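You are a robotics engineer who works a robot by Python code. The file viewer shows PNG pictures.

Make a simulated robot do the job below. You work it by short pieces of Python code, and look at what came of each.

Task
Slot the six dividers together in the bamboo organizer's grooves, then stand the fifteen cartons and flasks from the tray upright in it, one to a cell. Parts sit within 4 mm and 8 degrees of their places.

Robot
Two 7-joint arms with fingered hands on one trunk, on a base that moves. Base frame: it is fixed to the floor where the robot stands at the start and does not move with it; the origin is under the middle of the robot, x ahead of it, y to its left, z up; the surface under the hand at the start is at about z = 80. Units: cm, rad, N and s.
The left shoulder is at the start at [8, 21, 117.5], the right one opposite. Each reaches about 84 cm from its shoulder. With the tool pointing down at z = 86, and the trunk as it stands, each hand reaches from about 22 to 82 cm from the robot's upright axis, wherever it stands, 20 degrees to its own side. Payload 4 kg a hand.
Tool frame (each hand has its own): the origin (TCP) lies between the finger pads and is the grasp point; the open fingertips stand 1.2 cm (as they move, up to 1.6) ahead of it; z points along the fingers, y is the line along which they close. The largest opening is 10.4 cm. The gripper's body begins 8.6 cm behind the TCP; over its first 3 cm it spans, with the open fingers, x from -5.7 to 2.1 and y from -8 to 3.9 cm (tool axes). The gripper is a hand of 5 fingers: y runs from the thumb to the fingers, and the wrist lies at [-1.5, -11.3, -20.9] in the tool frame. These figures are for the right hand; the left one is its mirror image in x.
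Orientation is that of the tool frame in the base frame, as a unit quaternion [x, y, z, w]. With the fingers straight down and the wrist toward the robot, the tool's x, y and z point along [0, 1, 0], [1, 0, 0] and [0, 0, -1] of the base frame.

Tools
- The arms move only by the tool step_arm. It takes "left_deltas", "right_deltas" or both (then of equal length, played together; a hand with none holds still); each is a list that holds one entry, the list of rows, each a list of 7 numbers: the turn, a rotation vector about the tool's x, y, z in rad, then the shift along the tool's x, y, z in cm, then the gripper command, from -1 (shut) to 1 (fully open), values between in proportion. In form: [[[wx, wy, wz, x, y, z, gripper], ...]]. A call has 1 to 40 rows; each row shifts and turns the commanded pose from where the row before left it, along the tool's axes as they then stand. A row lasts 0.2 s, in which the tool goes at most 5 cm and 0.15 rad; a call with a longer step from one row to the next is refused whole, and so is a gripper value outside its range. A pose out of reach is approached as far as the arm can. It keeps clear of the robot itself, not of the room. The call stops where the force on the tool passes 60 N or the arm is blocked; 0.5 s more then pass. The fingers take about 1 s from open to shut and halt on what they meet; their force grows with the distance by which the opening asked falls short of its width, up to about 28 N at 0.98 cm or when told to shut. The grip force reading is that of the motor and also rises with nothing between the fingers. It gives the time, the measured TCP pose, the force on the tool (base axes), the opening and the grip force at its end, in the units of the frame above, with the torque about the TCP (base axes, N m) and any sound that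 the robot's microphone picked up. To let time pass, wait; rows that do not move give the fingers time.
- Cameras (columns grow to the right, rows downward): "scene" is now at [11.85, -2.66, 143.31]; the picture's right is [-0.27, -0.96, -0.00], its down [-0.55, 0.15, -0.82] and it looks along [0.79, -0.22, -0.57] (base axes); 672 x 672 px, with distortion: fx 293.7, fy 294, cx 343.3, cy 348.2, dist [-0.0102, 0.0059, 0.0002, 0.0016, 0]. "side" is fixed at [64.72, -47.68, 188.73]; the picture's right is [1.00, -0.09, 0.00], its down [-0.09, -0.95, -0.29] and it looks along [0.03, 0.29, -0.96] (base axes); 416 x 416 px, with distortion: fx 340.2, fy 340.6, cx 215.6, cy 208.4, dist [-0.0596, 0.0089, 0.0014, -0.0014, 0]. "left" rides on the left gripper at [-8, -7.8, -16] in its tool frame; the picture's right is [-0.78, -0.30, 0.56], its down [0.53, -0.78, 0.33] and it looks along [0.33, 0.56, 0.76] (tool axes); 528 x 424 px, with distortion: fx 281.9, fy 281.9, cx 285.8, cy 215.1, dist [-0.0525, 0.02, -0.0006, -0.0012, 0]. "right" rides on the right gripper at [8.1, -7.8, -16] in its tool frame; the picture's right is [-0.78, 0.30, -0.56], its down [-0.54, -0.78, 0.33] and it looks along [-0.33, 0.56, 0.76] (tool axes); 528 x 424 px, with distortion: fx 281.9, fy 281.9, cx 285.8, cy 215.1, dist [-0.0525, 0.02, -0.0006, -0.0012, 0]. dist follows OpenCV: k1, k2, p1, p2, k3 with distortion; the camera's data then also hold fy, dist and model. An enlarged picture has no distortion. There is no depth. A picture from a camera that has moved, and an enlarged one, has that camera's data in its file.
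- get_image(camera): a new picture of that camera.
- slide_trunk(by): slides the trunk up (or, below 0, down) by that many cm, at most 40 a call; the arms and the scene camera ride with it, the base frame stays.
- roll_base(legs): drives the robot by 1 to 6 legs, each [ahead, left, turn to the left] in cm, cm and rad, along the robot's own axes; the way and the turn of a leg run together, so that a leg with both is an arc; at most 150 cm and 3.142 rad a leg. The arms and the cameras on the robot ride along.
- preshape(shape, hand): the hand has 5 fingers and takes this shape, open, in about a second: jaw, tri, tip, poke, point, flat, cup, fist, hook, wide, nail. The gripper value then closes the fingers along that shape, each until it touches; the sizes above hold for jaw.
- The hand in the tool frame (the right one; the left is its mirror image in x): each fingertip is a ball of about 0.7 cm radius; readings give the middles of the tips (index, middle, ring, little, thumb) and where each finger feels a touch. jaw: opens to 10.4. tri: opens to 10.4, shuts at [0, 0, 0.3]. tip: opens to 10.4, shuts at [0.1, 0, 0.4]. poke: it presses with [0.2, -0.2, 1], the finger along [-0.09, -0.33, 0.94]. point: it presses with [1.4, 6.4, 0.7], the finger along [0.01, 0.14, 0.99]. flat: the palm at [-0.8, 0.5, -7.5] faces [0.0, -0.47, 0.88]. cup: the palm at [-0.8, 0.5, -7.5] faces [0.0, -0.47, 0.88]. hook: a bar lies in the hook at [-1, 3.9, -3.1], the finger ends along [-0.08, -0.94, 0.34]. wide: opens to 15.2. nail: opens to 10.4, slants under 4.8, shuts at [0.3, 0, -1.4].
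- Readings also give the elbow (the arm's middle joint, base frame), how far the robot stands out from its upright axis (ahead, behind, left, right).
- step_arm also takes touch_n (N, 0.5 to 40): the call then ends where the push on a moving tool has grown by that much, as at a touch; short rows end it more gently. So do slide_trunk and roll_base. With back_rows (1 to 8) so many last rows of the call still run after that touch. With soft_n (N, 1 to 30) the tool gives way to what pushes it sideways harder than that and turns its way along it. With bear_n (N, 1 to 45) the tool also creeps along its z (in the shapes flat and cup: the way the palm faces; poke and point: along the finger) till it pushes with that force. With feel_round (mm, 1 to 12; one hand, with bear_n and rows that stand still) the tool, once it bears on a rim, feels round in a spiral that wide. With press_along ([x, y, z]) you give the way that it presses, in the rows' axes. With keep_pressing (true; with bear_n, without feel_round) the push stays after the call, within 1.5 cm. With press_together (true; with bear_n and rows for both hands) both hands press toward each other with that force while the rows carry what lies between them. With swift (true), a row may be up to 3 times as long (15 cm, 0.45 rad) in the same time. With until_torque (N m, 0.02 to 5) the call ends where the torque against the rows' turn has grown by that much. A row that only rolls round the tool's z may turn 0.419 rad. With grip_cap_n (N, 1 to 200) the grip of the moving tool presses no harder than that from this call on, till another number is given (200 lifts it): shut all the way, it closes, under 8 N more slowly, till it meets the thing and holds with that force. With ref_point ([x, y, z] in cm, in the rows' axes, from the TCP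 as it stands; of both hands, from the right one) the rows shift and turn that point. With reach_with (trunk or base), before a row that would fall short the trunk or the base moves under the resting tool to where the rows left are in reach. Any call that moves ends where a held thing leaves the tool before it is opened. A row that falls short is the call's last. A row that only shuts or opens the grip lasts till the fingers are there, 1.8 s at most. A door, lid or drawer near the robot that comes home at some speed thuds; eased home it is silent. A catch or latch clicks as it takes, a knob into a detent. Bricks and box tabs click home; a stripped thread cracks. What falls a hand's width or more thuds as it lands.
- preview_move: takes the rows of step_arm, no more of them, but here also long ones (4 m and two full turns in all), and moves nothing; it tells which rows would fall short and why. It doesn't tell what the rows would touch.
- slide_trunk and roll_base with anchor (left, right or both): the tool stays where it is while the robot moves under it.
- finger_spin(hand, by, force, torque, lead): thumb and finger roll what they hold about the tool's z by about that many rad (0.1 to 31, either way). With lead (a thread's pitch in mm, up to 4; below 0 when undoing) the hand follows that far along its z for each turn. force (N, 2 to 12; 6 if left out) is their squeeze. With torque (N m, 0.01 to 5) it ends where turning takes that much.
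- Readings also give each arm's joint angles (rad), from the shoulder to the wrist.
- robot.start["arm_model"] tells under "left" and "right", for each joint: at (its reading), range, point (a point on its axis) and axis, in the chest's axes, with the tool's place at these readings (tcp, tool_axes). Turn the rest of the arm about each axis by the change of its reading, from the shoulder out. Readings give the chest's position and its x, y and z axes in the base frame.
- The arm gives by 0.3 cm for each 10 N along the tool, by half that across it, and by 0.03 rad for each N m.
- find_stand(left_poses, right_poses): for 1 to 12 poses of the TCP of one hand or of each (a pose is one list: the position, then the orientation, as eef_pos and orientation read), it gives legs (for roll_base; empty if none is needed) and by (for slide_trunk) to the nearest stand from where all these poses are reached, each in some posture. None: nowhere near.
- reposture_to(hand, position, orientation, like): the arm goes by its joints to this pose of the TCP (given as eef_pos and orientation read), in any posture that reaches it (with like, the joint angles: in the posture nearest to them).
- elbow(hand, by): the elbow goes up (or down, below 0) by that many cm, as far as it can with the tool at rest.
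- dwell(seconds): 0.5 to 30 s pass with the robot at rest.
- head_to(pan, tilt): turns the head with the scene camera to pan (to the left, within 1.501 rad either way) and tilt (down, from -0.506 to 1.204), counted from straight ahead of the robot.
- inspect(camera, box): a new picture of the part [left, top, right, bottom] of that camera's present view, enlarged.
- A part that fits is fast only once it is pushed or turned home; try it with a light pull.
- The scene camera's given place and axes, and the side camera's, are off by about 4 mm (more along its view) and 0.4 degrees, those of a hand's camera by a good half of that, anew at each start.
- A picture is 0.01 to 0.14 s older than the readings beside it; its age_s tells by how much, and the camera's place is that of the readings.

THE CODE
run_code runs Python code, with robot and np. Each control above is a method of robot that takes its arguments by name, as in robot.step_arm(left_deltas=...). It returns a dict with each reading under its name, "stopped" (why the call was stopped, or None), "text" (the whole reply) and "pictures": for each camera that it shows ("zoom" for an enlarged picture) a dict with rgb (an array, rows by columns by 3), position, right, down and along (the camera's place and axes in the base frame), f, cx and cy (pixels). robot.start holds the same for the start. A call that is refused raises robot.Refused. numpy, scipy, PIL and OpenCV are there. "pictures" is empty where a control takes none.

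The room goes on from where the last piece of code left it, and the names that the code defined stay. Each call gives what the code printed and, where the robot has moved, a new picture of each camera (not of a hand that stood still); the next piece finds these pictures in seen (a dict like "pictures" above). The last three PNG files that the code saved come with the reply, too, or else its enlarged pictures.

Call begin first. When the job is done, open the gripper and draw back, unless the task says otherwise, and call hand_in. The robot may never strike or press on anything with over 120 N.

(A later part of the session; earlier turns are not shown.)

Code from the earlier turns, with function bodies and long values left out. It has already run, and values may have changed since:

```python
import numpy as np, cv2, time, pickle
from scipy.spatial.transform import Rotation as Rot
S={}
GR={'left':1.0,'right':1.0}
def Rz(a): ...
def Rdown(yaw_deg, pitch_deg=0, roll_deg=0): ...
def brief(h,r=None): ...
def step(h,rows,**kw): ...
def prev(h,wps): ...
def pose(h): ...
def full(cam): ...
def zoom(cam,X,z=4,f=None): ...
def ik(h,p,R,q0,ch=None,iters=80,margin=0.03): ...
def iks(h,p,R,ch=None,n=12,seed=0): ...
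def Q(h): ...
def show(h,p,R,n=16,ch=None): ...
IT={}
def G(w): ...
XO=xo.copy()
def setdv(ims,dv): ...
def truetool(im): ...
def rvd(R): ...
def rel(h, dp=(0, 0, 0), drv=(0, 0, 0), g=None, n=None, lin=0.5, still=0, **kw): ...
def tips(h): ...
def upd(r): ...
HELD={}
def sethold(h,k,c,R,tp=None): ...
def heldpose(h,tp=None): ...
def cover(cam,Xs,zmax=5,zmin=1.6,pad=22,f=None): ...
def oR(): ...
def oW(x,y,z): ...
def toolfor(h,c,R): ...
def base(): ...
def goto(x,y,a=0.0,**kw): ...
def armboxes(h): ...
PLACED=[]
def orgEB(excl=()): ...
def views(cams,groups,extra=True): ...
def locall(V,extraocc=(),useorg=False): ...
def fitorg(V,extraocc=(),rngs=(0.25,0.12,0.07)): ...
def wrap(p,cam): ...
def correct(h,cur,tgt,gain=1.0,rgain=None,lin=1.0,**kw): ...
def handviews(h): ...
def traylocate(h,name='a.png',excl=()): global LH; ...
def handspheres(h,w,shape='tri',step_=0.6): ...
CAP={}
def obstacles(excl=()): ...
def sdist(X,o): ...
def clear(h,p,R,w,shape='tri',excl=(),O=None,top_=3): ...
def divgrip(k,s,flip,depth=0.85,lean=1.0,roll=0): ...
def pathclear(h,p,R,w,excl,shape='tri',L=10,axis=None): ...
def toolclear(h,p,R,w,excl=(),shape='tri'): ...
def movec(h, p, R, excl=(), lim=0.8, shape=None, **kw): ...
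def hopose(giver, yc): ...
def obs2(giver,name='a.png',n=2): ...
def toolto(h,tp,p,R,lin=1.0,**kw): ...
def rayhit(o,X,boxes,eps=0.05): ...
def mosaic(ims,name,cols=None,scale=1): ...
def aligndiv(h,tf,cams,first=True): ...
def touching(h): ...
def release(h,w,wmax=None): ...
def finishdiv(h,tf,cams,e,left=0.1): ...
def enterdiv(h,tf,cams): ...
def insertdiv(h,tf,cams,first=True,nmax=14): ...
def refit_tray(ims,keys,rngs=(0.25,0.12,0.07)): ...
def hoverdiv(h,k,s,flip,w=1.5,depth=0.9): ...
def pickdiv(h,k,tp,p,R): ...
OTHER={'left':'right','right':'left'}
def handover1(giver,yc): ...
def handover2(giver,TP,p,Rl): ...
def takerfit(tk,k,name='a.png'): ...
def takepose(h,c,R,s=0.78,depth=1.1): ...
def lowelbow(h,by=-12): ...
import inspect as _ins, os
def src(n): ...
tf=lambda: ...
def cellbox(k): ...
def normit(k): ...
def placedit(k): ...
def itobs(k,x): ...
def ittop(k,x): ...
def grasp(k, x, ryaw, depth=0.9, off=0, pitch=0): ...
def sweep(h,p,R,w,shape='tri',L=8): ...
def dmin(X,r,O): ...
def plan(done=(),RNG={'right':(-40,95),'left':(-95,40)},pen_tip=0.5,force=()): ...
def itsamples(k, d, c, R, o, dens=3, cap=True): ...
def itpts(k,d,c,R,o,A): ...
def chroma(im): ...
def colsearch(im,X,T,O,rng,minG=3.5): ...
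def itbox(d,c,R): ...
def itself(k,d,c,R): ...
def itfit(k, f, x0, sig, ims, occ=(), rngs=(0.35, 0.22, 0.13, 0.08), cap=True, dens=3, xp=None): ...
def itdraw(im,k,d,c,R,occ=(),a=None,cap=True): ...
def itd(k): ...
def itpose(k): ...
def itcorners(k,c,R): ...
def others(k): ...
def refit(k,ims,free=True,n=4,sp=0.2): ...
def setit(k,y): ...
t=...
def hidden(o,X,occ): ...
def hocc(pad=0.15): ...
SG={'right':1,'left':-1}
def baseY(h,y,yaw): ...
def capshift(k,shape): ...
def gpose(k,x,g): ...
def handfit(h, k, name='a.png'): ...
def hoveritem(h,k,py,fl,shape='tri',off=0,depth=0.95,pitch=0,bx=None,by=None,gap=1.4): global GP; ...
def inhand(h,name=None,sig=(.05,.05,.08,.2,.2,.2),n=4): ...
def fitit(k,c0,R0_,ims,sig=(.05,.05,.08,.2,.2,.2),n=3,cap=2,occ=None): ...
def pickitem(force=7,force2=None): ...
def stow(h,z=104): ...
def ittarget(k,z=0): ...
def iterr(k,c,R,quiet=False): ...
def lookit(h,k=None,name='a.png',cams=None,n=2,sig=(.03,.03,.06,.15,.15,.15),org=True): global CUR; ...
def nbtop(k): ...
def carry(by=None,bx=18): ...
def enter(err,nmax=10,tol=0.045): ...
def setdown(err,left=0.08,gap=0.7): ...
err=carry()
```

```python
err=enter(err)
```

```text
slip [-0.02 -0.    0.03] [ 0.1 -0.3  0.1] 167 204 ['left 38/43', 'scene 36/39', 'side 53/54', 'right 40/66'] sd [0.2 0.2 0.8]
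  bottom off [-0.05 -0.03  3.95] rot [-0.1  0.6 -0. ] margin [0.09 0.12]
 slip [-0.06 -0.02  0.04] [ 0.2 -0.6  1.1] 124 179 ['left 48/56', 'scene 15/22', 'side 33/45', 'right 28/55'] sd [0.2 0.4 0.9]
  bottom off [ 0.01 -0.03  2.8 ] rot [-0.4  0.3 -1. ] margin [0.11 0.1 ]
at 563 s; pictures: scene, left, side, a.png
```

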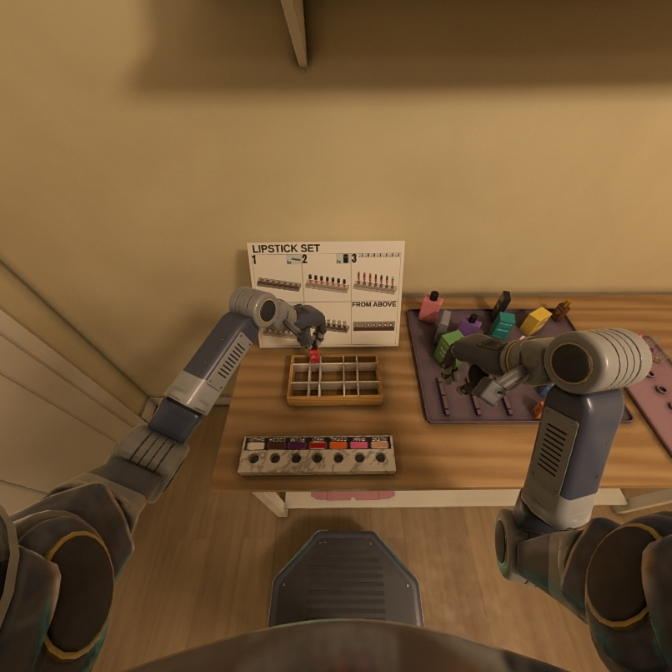

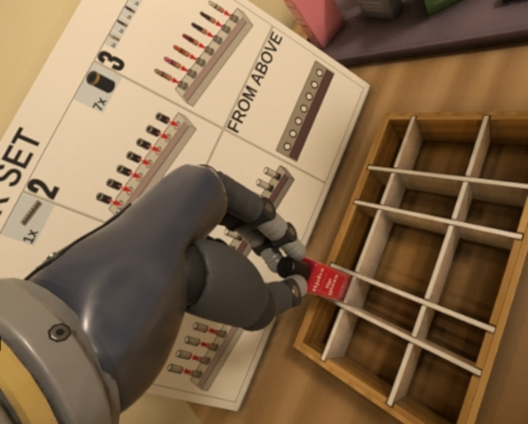

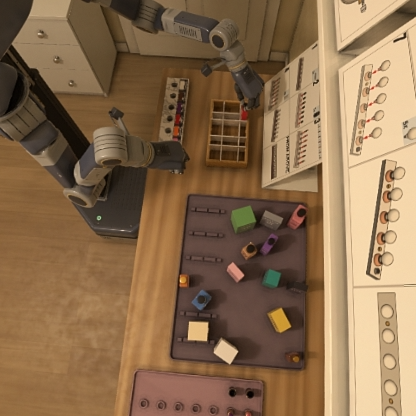

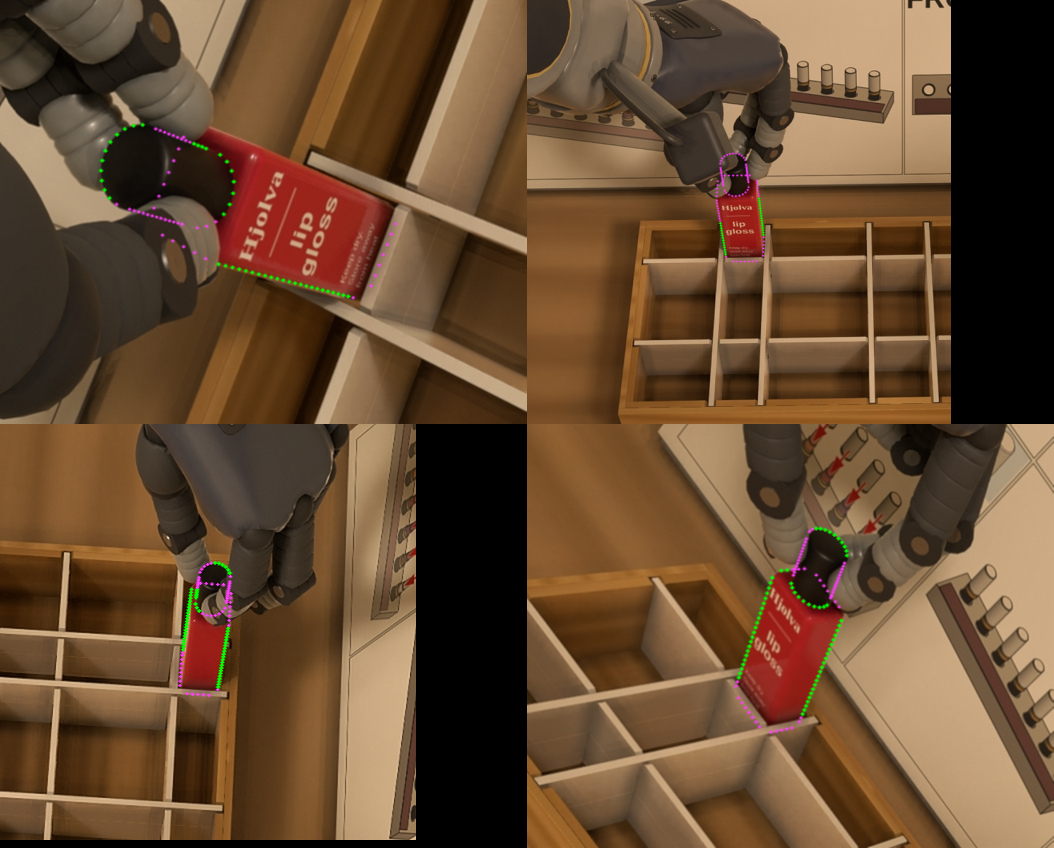

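```python
t=open('lib36.py').read().replace("if max(f1,f2)<0.02: continue","if max(f1,f2)<=0: continue").replace("step(h,[[0]*6+[-1]]*2,grip_cap_n=force)","step(h,[[0]*6+[-1]]*5,grip_cap_n=force)").replace("def fitit(k,c0,R0_,ims,sig=(.05,.05,.08,.2,.2,.2),n=3,cap=2,","def fitit(k,c0,R0_,ims,sig=(.05,.05,.08,.2,.2,.2),n=3,cap=True,").replace("occ,cap=2)],name)","occ)],name)")
open('lib36.py','w').write(t);exec(t);exec(open('lib37.py').read())
setdown(err)
```

```text
left p [76.717 29.997 89.21 ] yaw -40.6 z [ 0.033  0.003 -0.999] F [0.2, -1.0, -0.5] w 0.8 gf 4.5 stop None 
left w 1.98 gf 0.1 [[-0.96, 1.77, 0.38], [0.93, 1.72, 0.41], [2.52, -0.69, -5.55], [3.67, -0.86, -6.24], [-0.01, -1.81, 0.31]] []
left p [76.67  29.857 92.52 ] yaw -40.6 z [ 0.034  0.001 -0.999] F [0.6, 0.2, 0.4] w 1.98 gf 0.2 stop None 
 fit 133 186 ['left 45/55', 'scene 23/31', 'side 42/48', 'right 23/37']
  bottom off [-0.01 -0.09  0.14] rot [-0.5 -0.1 -0.5] margin [0.12 0.04]
at 568 s; pictures: scene, left, side, a.png
```

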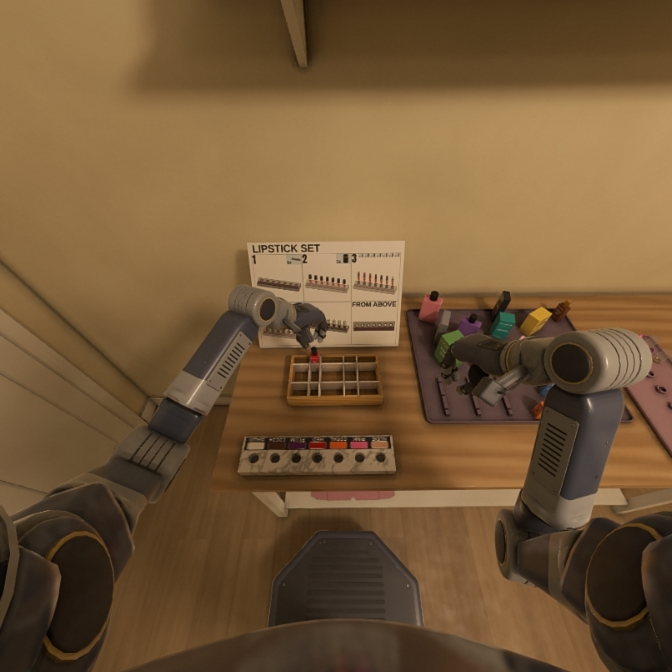

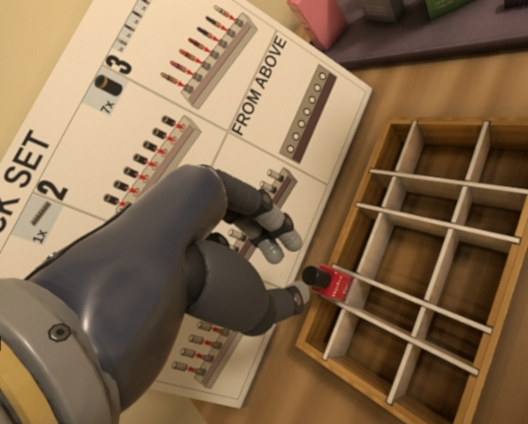

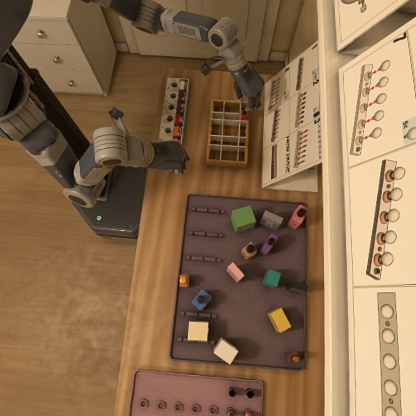

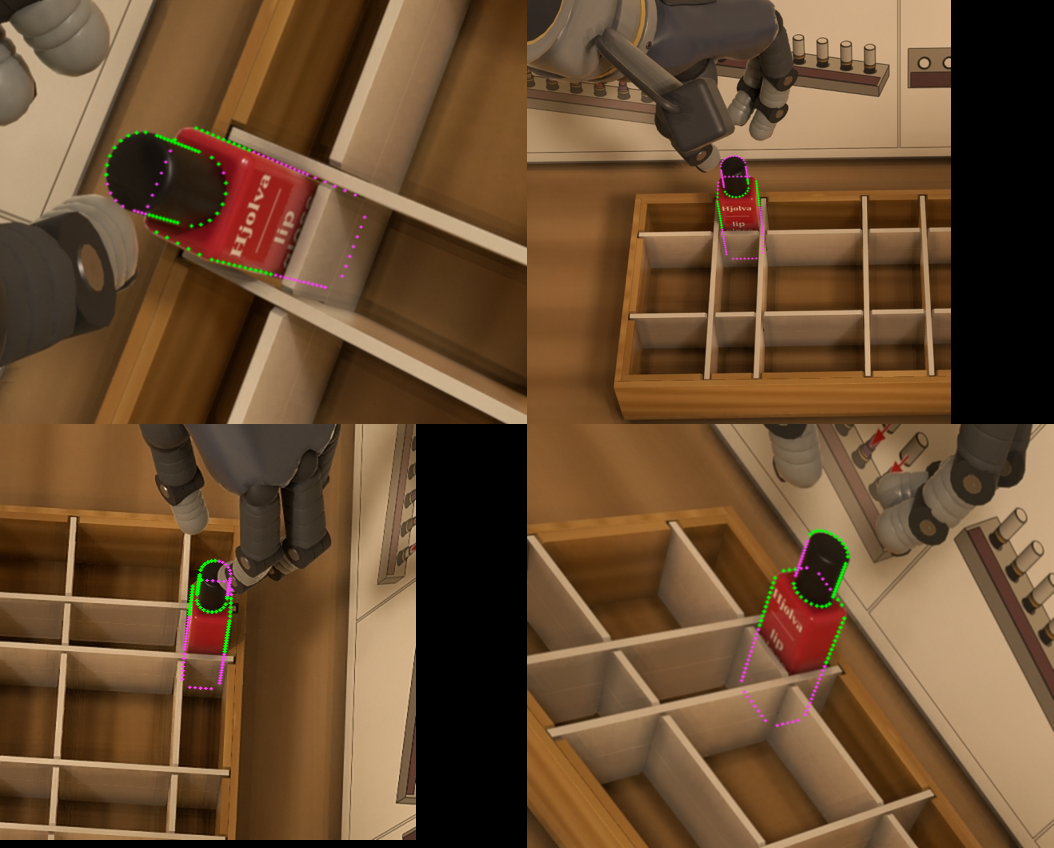

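```python
stow('left')
f=full('side')
def rayz(f,uv,z):
    d=cv2.undistortPoints(np.array([[uv]],float),np.array([[f['f'],0,f['cx']],[0,f.get('fy',f['f']),f['cy']],[0,0,1]]),np.array(f['dist']))[0,0]
    v=f['right']*d[0]+f['down']*d[1]+f['along'];return f['position']+v*(z-f['position'][2])/v[2]
for uv in((113,92),(100,97),(118,60),(130,48),(165,57),(200,60)): print(uv,rayz(f,uv,0),rayz(f,uv,80))
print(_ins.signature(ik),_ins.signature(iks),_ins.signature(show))
g=dict(ryaw=0,depth=.95,off=0,pitch=0,shape='tri')
p,R,w=gpose('black',placedit('black'),g)
print(p);print(prev('right',[(p+[0,0,12],R),(p,R)])['text'][:500])
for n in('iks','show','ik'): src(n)
print(S['stands out'])
```

```text
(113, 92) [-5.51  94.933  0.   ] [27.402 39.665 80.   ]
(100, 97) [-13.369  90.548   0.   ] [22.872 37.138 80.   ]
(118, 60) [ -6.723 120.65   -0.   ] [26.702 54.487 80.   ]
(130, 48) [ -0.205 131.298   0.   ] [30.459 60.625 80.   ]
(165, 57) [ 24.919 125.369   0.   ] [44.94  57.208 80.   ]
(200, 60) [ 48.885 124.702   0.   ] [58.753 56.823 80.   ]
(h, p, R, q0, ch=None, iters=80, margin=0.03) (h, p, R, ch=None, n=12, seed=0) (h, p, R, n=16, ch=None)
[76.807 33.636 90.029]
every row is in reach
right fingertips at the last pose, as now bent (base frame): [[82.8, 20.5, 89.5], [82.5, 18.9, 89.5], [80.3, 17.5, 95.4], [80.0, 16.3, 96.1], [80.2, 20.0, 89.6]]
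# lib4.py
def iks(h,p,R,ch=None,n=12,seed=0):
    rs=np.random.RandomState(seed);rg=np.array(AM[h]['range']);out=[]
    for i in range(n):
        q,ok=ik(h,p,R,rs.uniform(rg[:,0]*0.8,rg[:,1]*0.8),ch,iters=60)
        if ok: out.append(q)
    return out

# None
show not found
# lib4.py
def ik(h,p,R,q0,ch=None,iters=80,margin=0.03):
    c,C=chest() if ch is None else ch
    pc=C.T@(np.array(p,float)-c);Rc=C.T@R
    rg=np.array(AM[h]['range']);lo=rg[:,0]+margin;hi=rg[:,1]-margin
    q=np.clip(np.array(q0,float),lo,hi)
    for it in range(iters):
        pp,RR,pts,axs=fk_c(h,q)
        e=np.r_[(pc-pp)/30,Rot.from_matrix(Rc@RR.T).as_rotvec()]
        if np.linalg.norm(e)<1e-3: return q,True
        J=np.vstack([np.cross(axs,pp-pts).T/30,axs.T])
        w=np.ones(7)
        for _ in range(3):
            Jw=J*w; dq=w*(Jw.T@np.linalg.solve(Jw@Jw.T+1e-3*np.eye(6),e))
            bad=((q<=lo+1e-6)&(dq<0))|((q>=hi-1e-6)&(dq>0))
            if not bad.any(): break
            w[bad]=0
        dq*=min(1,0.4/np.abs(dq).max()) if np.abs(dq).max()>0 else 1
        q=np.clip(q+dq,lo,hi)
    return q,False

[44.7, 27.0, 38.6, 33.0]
at 571 s; pictures: scene, left, side
```

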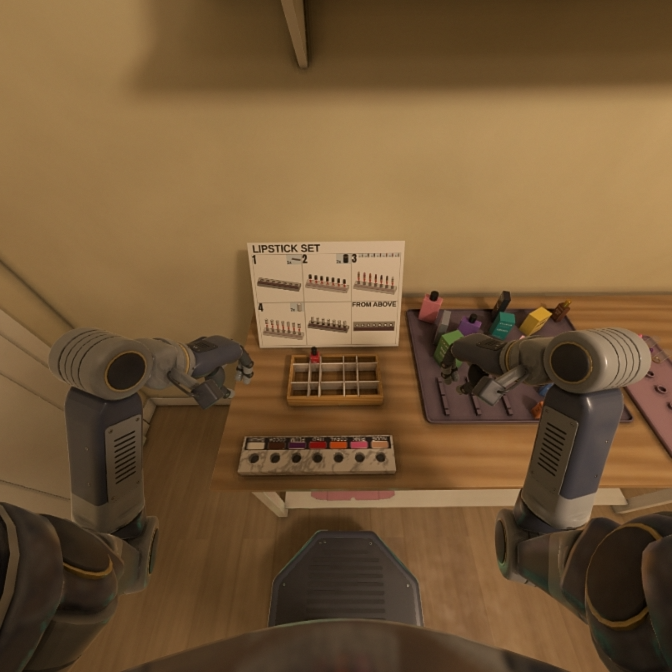

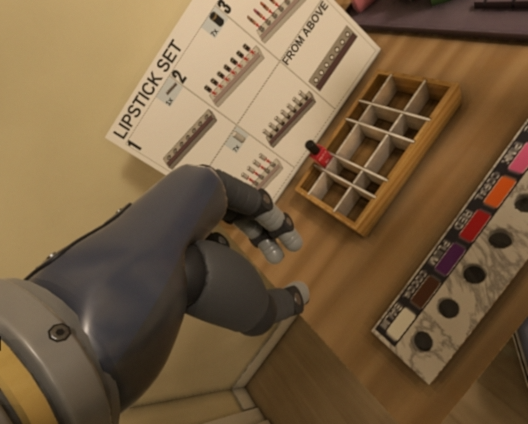

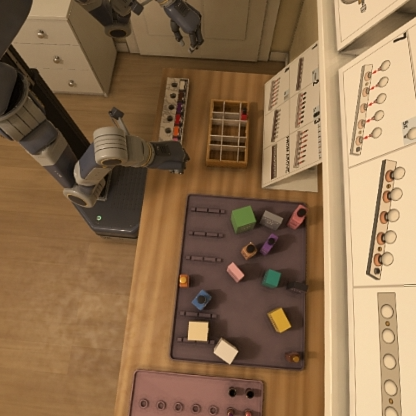

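```python
t=open('lib37.py').read().replace("by=min(22,baseY","by=min(38,baseY");open('lib37.py','w').write(t);exec(t)
hoveritem('right','black',0,0)
```

```text
pick yaw 75 clear [(3.15, 'backwall', 'little'), (4.59, 'teal', 'index')] place [(2.04, 'redcap', 'middle'), (2.41, 'red', 'middle')]
base [ 21.187 -25.255   0.001] None
Traceback (most recent call last):
  File "code120", line 2, in <module>
    hoveritem('right','black',0,0)
    ~~~~~~~~~^^^^^^^^^^^^^^^^^^^^^
RuntimeError: right hand would fall short: row 4, 5, 6 (row 4: joint 4 at its end (1 is at the shoulder); short by 4.7 cm and 0.105 rad; no clear posture reaches the last pose from here; it does with the base 10.0 cm ahead and 0.0 to the left and the trunk moved by -15.0; with reach_with the robot looks for a place from which the rows are in reach)
right fingertips at the last pose, as now bent (base frame): [[89.4, -41.9, 89.5], [90.9, -42.6, 89.5], [91.7, -45.0, 95.4], [92.7, -45.6, 96.1], [89.2, -44.4, 89.
at 574 s; pictures: scene, right, left, side
```

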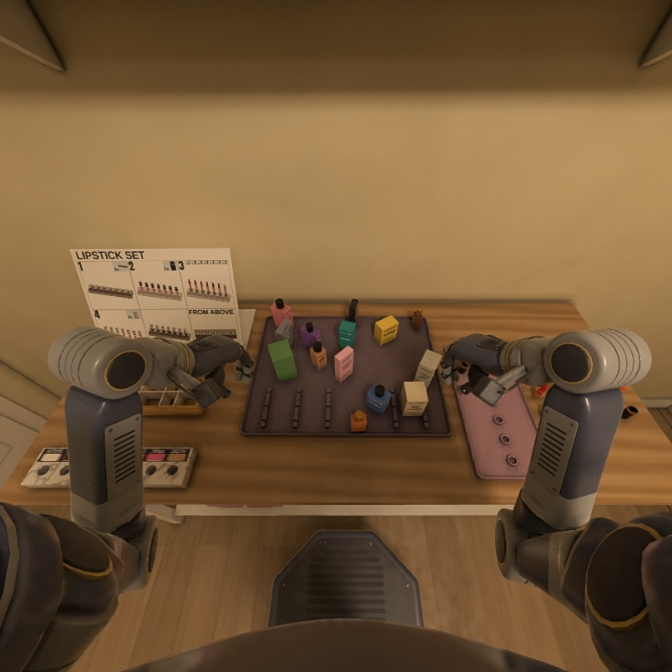

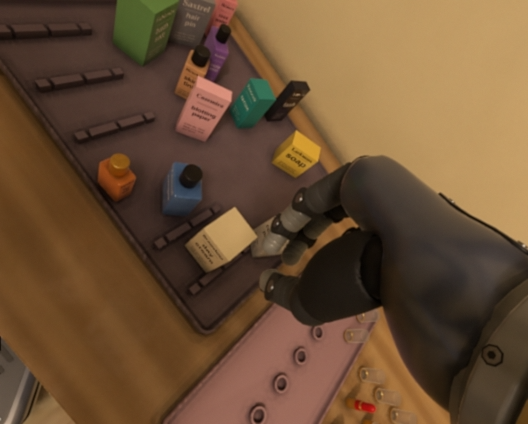

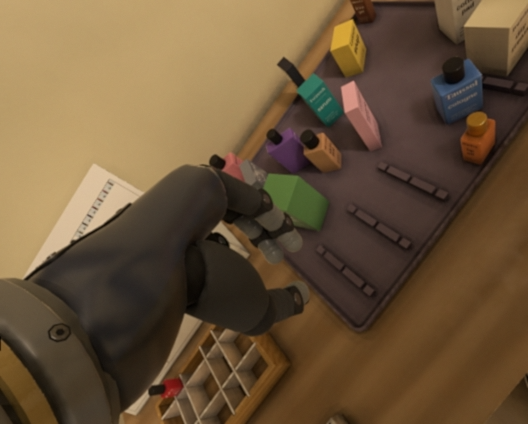

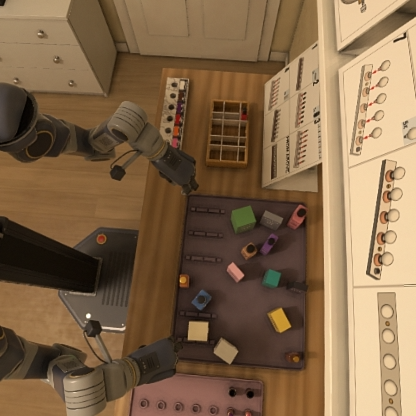

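```python
t=open('lib34.py').read().replace("def grasp(k,x,ryaw,depth=0.9,off=0,pitch=0):","def grasp(k,x,ryaw,depth=0.9,off=0,pitch=0,roll=0):").replace("R=Rdown(x[2]+ryaw,pitch);","R=Rdown(x[2]+ryaw,pitch,roll);")
open('lib34.py','w').write(t);exec(t)
t=open('lib36.py').read().replace("g['off'],g['pitch']);","g['off'],g['pitch'],g.get('roll',0));").replace("pitch=0,bx=None","pitch=0,roll=0,bx=None").replace("depth=depth,pitch=pitch)","depth=depth,pitch=pitch,roll=roll)")
open('lib36.py','w').write(t);exec(t);exec(open('lib37.py').read())
for roll in(-25,-18,18):
    g=dict(ryaw=0,depth=1.1,off=0,pitch=0,shape='tri',roll=roll);p,R,w=gpose('black',IT['black'],g)
    print(roll,p+R@[-1.5,-11.3,-20.9],clear('right',p,R,w+1.4,'tri',('black',)),prev('right',[(p+[0,0,13],R),(p,R)])['text'][:120])
    p,R,w=gpose('black',placedit('black'),g);print(clear('right',p,R,w+.7,'tri',('black',)))
```

```text
-25 [ 85.614 -36.072 109.313] [(4.27, 'teal', 'index'), (4.74, 'yellow', 'thumb'), (5.86, 'backwall', 'little')] every row is in reach
right fingertips at the last pose, as now bent (base frame): [[89.5, -41.9, 89.0], [90.9, -42.6, 8
[(2.12, 'redcap', 'middle'), (2.63, 'red', 'middle'), (4.08, 'wall', 'index')]
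-18 [ 88.012 -36.71  110.093] [(4.5, 'teal', 'index'), (4.89, 'yellow', 'thumb'), (5.15, 'backwall', 'little')] right hand would fall short: row 6 (row 6: joint 4 at its end (1 is at the shoulder); short by 6.6 cm and 0.0 rad; the l
[(2.08, 'redcap', 'middle'), (2.53, 'red', 'middle'), (4.18, 'wall', 'index')]
18 [100.704 -40.086 109.166] [(-0.3, 'backwall', 'wrist'), (4.63, 'teal', 'index'), (5.3, 'yellow', 'thumb')] right hand would fall short: row 4, 5, 6 (row 4: joint 4 at its end (1 is at the shoulder); short by 8.8 cm and 0.209 ra
[(2.08, 'redcap', 'middle'), (2.13, 'red', 'middle'), (4.18, 'wall', 'middle')]
at 574 s; pictures: scene, side
```

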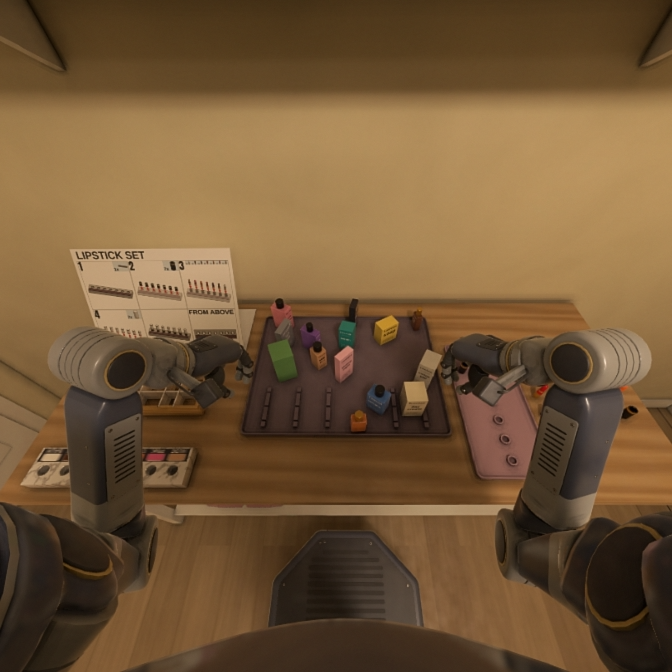

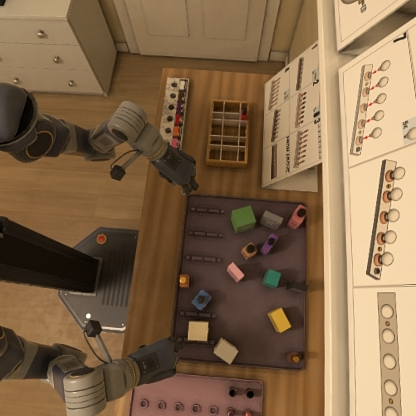

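```python
def placeok(h,k,py,by,bx=18,**kw):
    g=dict(dict(ryaw=py,depth=1.0,off=0,pitch=0,shape='tri',roll=0),**kw);p,R,w=gpose(k,placedit(k),g);b=base();d=np.array([b[0]-bx,b[1]-by,0])
    print(k,h,'place:',prev(h,[(p+d+[0,0,12],R),(p+d,R)])['text'].split('\n')[0][:300])
placeok('right','black',0,38,roll=-25)
hoveritem('right','black',0,0,depth=1.15,roll=-25,bx=21.8,by=-17)
```

```text
black right place: every row is in reach
pick yaw 75 clear [(4.25, 'teal', 'index'), (4.71, 'yellow', 'thumb')] place [(2.11, 'redcap', 'middle'), (2.59, 'red', 'middle')]
base [ 21.786 -16.558   0.001] None
right w 3.29 gf 0.0 [[0.86, 2.35, 0.42], [-0.81, 2.27, 0.34], [-2.53, -0.68, -5.54], [-3.67, -0.72, -6.24], [0.03, -2.37, 0.24]] []
 seen off by [ 0.01  0.02 -0.04  0.39] 121 126 sd [0.05 0.01 0.05 0.27]
 to go [ 0.125 -0.188 -3.069] [-0.032 -0.058  0.204] q [ 0.08  1.1  -0.46  0.46  0.96 -0.96 -1.53]
at 580 s; pictures: scene, right, left, side, a.png
```

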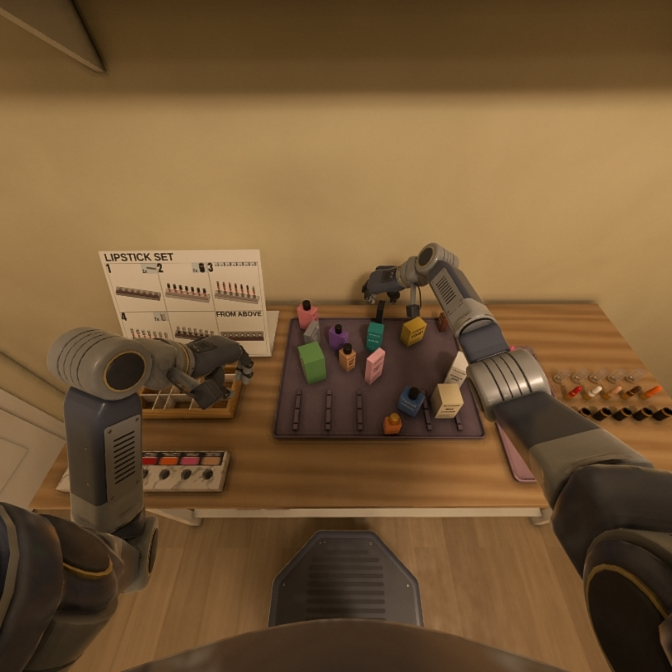

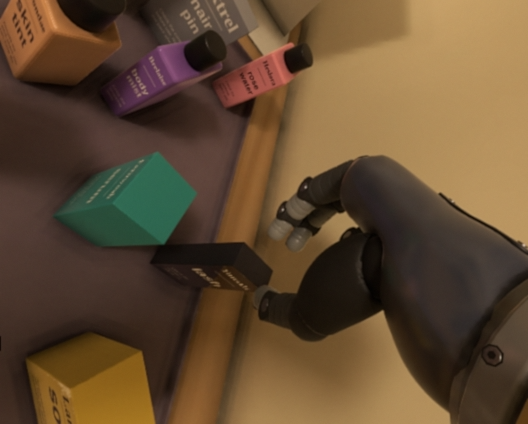

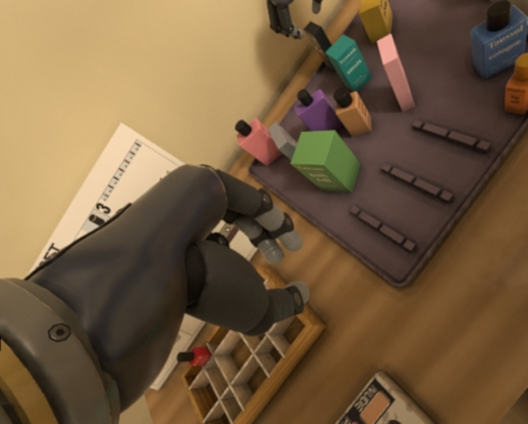

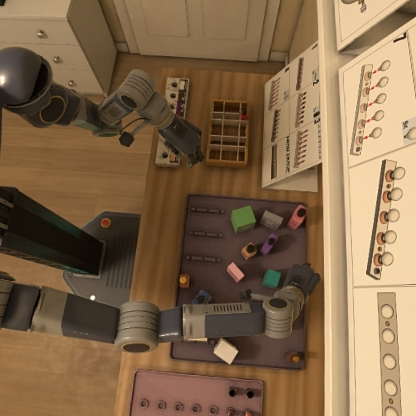

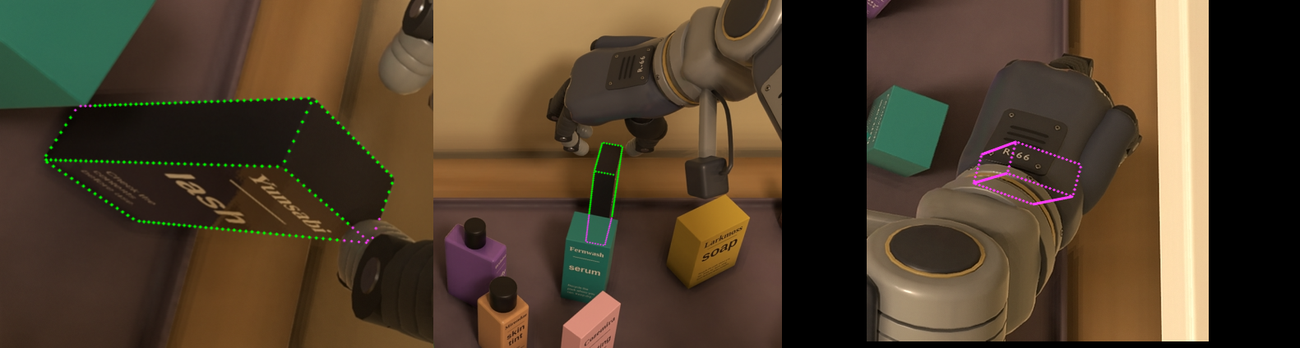

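```python
pickitem(7.5);print(Q('right'))
```

```text
right p [ 95.84  -27.089  89.74 ] yaw 75.6 z [ 0.41  -0.104 -0.906] F [-0.3, 0.5, -0.3] w 3.29 gf 0.1 stop None 
right w 1.46 gf 7.8 [[0.89, 1.24, 0.31], [-1.02, 1.27, 0.38], [-2.49, -0.63, -6.4], [-3.56, -0.64, -6.94], [0.01, -1.62, 0.25]] [('right_touch', [[0.91, 0.81, 0.34], [-0.92, 0.79, 0.35], None, None, [-0.04, -1.21, 0.28]])]
right p [ 95.867 -27.125  92.25 ] yaw 75.6 z [ 0.408 -0.106 -0.907] F [0.1, 0.8, -0.9] w 1.46 gf 8.4 stop None 
right w 1.46 gf 8.4 [[0.89, 1.24, 0.31], [-1.02, 1.27, 0.38], [-2.42, -0.47, -6.52], [-3.66, -0.55, -7.14], [0.01, -1.62, 0.25]] [('right_touch', [[0.83, 0.73, 0.43], [-0.9, 0.83, 0.42], None, None, [-0.03, -1.2, 0.35]])]
 in hand [ 3.77 -0.22  8.42] slip [ 0.07 -0.22  0.13] [1.1 1.3 0. ] 107 109 gf 8.4
[ 0.082  1.1   -0.497  0.443  1.011 -0.941 -1.555]
at 586 s; pictures: scene, right, side, a.png
```

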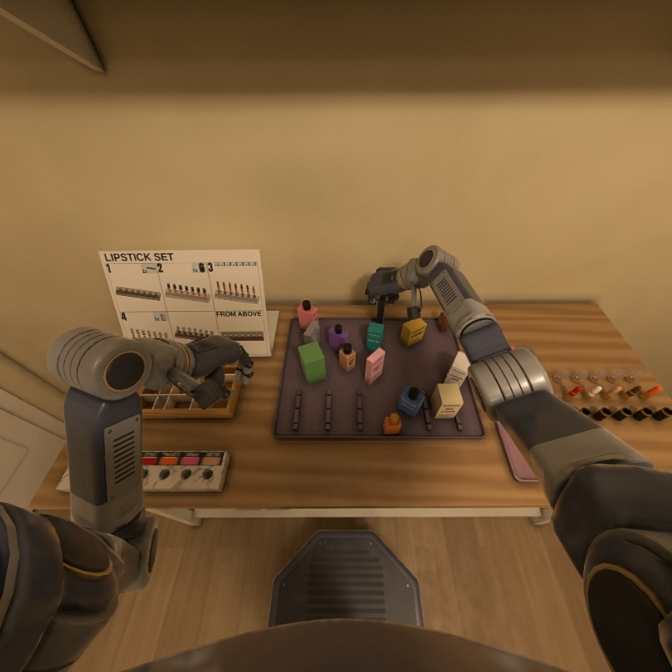

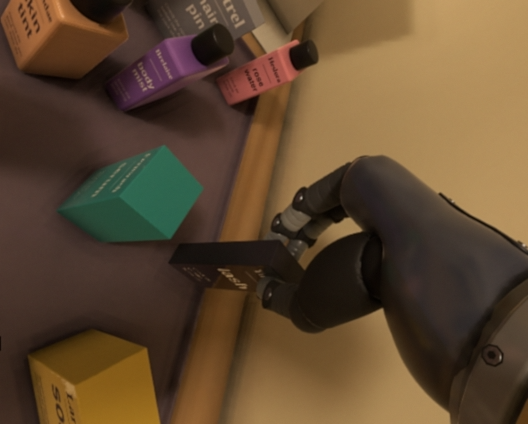

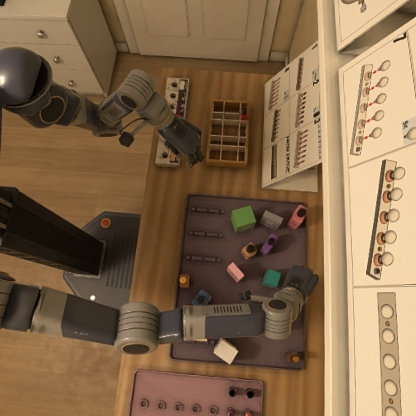

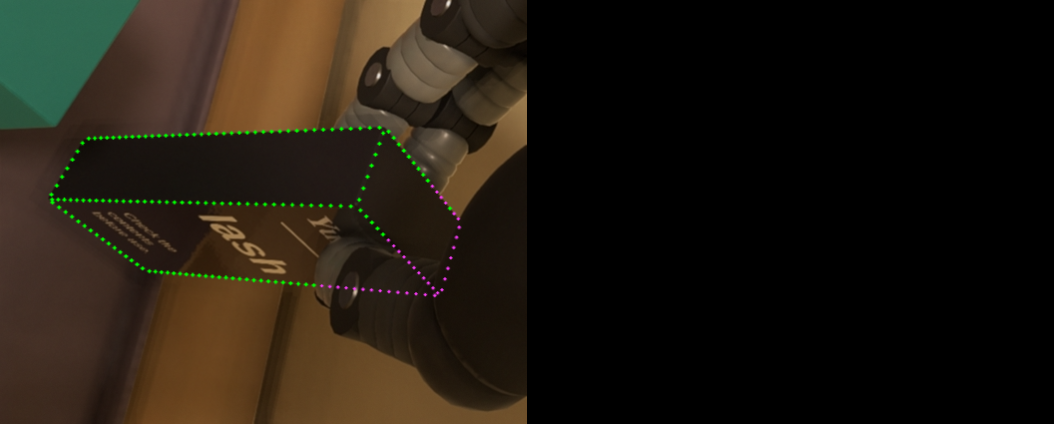

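```python
b=base();movec('left',[b[0]+38,b[1]+29,104],Rdown(-45),quiet=True)
err=carry();err=enter(err)
```

```text
base [17.998 37.464  0.003] None
right w 1.45 gf 7.2 [[0.94, 1.3, 0.39], [-0.74, 1.18, 0.37], [-2.56, -0.36, -6.46], [-3.66, -0.55, -7.14], [0.17, -1.87, 0.24]] [('right_touch', [[0.89, 0.79, 0.37], [-0.81, 0.66, 0.41], None, None, [0.14, -1.2, 0.25]])]
 in hand [ 3.68 -0.08  8.57] slip [-0.09  0.13  0.14] [-0.5 -0.8  1. ] 102 109 gf 7.2
q [-0.2   0.88 -0.68  1.23 -0.22 -1.69  0.5 ]
 slip [ 0.1  -0.04 -0.26] [-0.5  0.2 -0.1] 225 305 ['right 95/109', 'side 48/64', 'left 82/115'] sd [0.2 0.1 0.3]
  bottom off [ 0.04  0.02 10.06] rot [-0.  -0.8  0.6] margin [0.07 0.12]
 slip [-0.   -0.    0.01] [0.2 0.2 0.1] 245 302 ['right 103/108', 'side 52/68', 'left 90/105'] sd [0.2 0.1 0.2]
  bottom off [ 0.02 -0.07  5.89] rot [-0.1 -0.  -0.1] margin [0.11 0.07]
 slip [-0.    0.    0.01] [0.  0.  0.2] 241 290 ['right 108/109', 'side 45/60', 'left 88/106'] sd [0.2 0.1 0.2]
  bottom off [-0.07  0.1   4.2 ] rot [ 0.4  0.5 -0.3] margin [0.05 0.04]
 slip [ 0.01 -0.02 -0.04] [ 0.  -0.1  0.1] 250 293 ['right 106/109', 'side 52/62', 'left 92/108'] sd [0.2 0.1 0.2]
  bottom off [-0.01 -0.07  4.02] rot [-0.2 -0.3  0.2] margin [0.11 0.08]
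 slip [-0.08  0.07  0.06] [-0.3 -0.3 -0.2] 162 226 ['right 84/86', 'side 27/42', 'left 51/83'] sd [0.3 0.3 0.3]
  bottom off [ 0.01 -0.09  2.85] rot [-0.4 -0.4  0.2] margin [0.11 0.06]
at 603 s; pictures: scene, right, left, side, a.png
```

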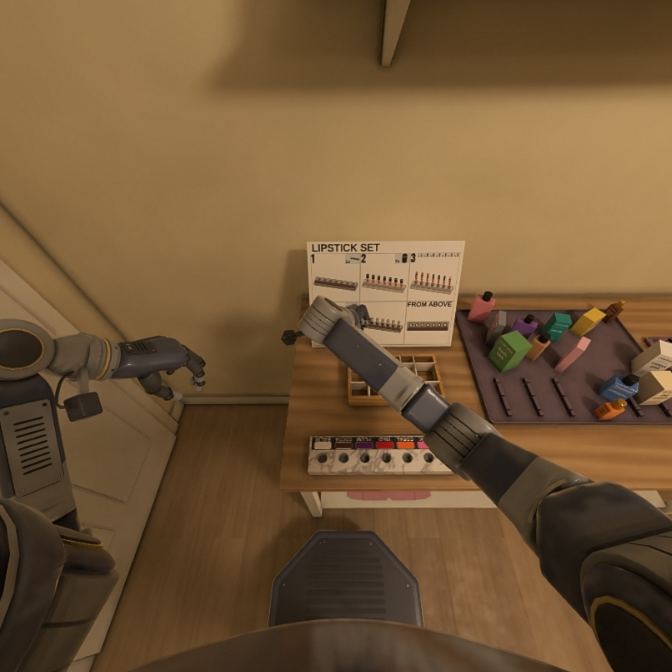

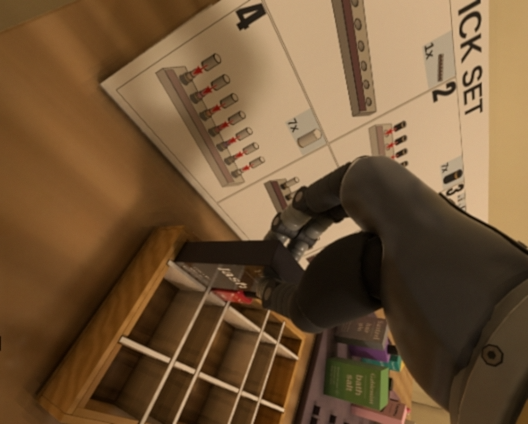

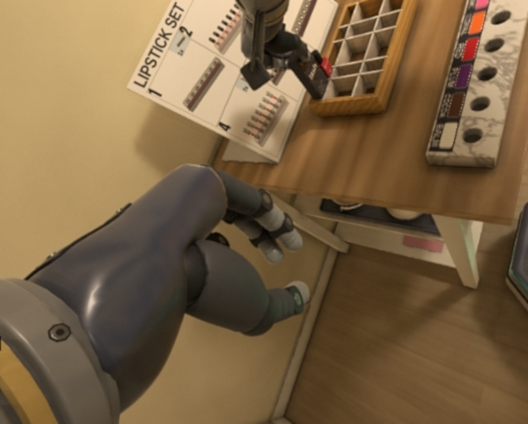

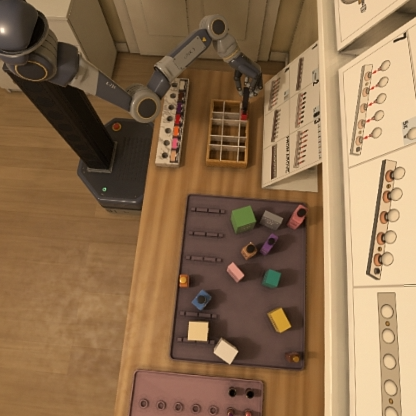

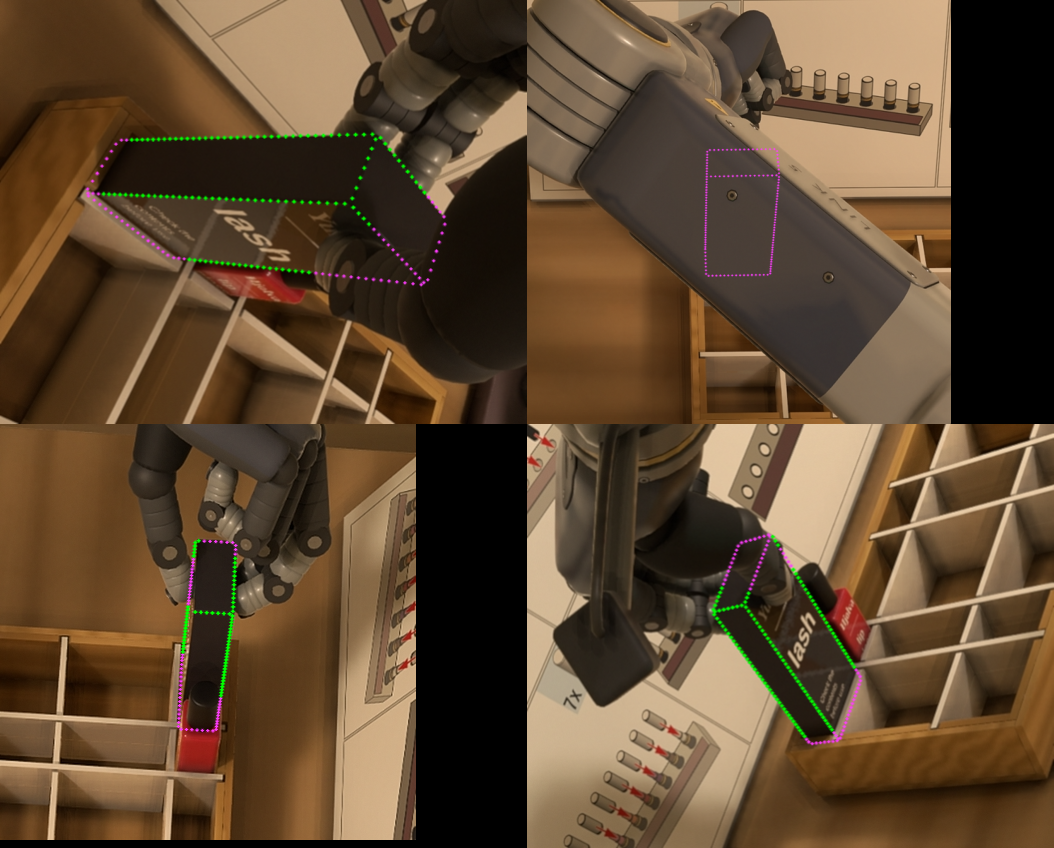

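```python
setdown(err)
```

```text
right p [76.82  34.016 89.99 ] yaw 1.5 z [-0.    -0.43  -0.903] F [0.2, -0.4, -0.1] w 1.46 gf 7.5 stop None 
right w 2.44 gf 0.1 [[0.94, 2.06, 0.46], [-0.74, 2.09, 0.44], [-2.49, -0.76, -5.45], [-3.66, -0.9, -6.2], [-0.02, -2.1, 0.28]] []
right p [76.77  34.069 93.42 ] yaw 1.5 z [-0.    -0.43  -0.903] F [0.2, 0.2, 0.2] w 2.44 gf 0.1 stop None 
 fit 181 213 ['right 72/82', 'side 36/43', 'left 73/82']
  bottom off [-0.07  0.01  0.03] rot [-0.1 -0.1 -0.1] margin [0.06 0.13]
at 608 s; pictures: scene, right, side, a.png
```

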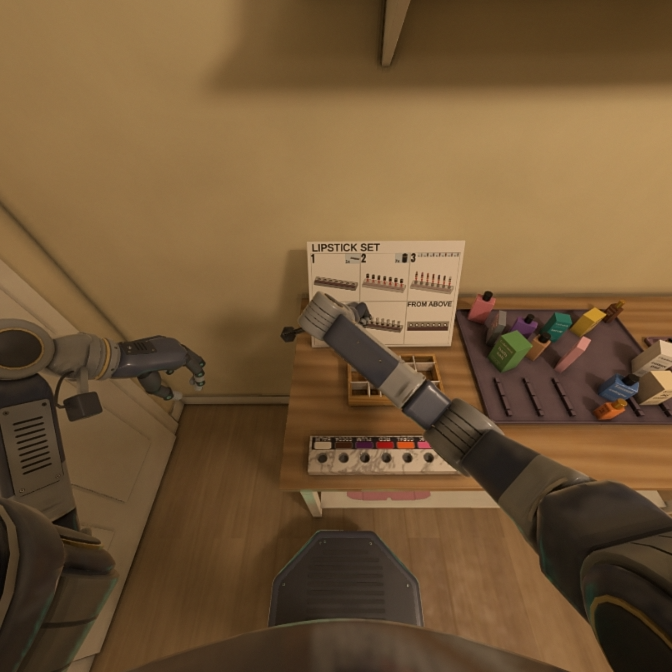

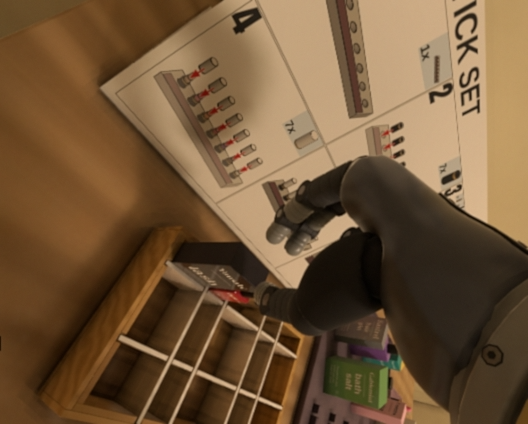

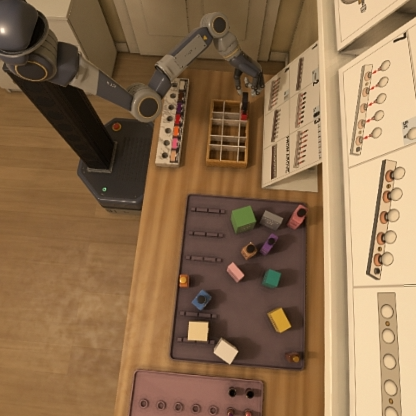

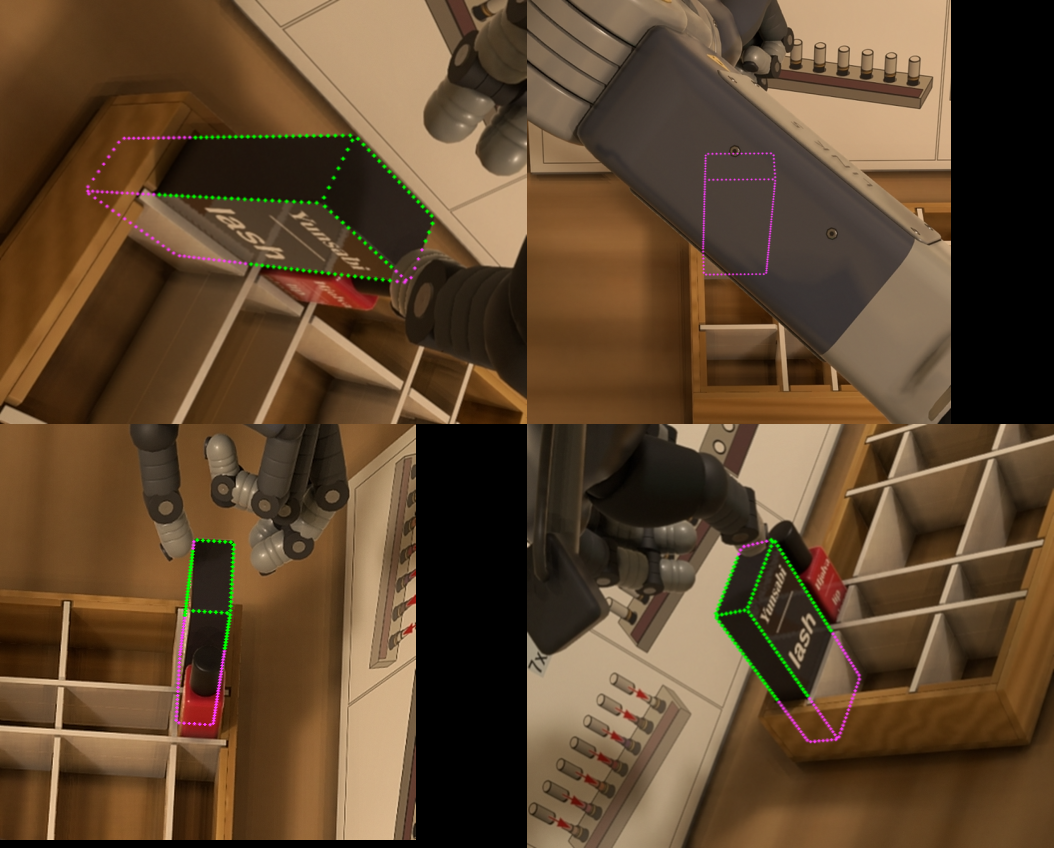

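```python
stow('right');stow('left')
placeok('right','brown',75,22)
hoveritem('right','brown',75,0,depth=0.9,bx=21.5)
```

```text
brown right place: every row is in reach
pick yaw -4 clear [(4.09, 'backwall', 'middle'), (5.79, 'yellow', 'thumb')] place [(2.81, 'S2', 'index'), (2.81, 'wall', 'middle')]
base [ 21.48  -30.828  -0.003] None
right w 2.52 gf 0.0 [[0.97, 2.11, 0.43], [-0.74, 2.09, 0.44], [-2.49, -0.76, -5.45], [-3.74, -0.8, -6.17], [-0.02, -2.1, 0.28]] []
 seen off by [-0.06  0.07  0.12  0.41] 72 72 sd [0.03 0.03 0.07 1.05]
 to go [ 0.111 -0.183 -2.88 ] [-0.001 -0.013  0.481] q [ 0.01  1.03 -0.34  0.55  0.12 -0.93  0.29]
at 622 s; pictures: scene, right, left, side, a.png
```

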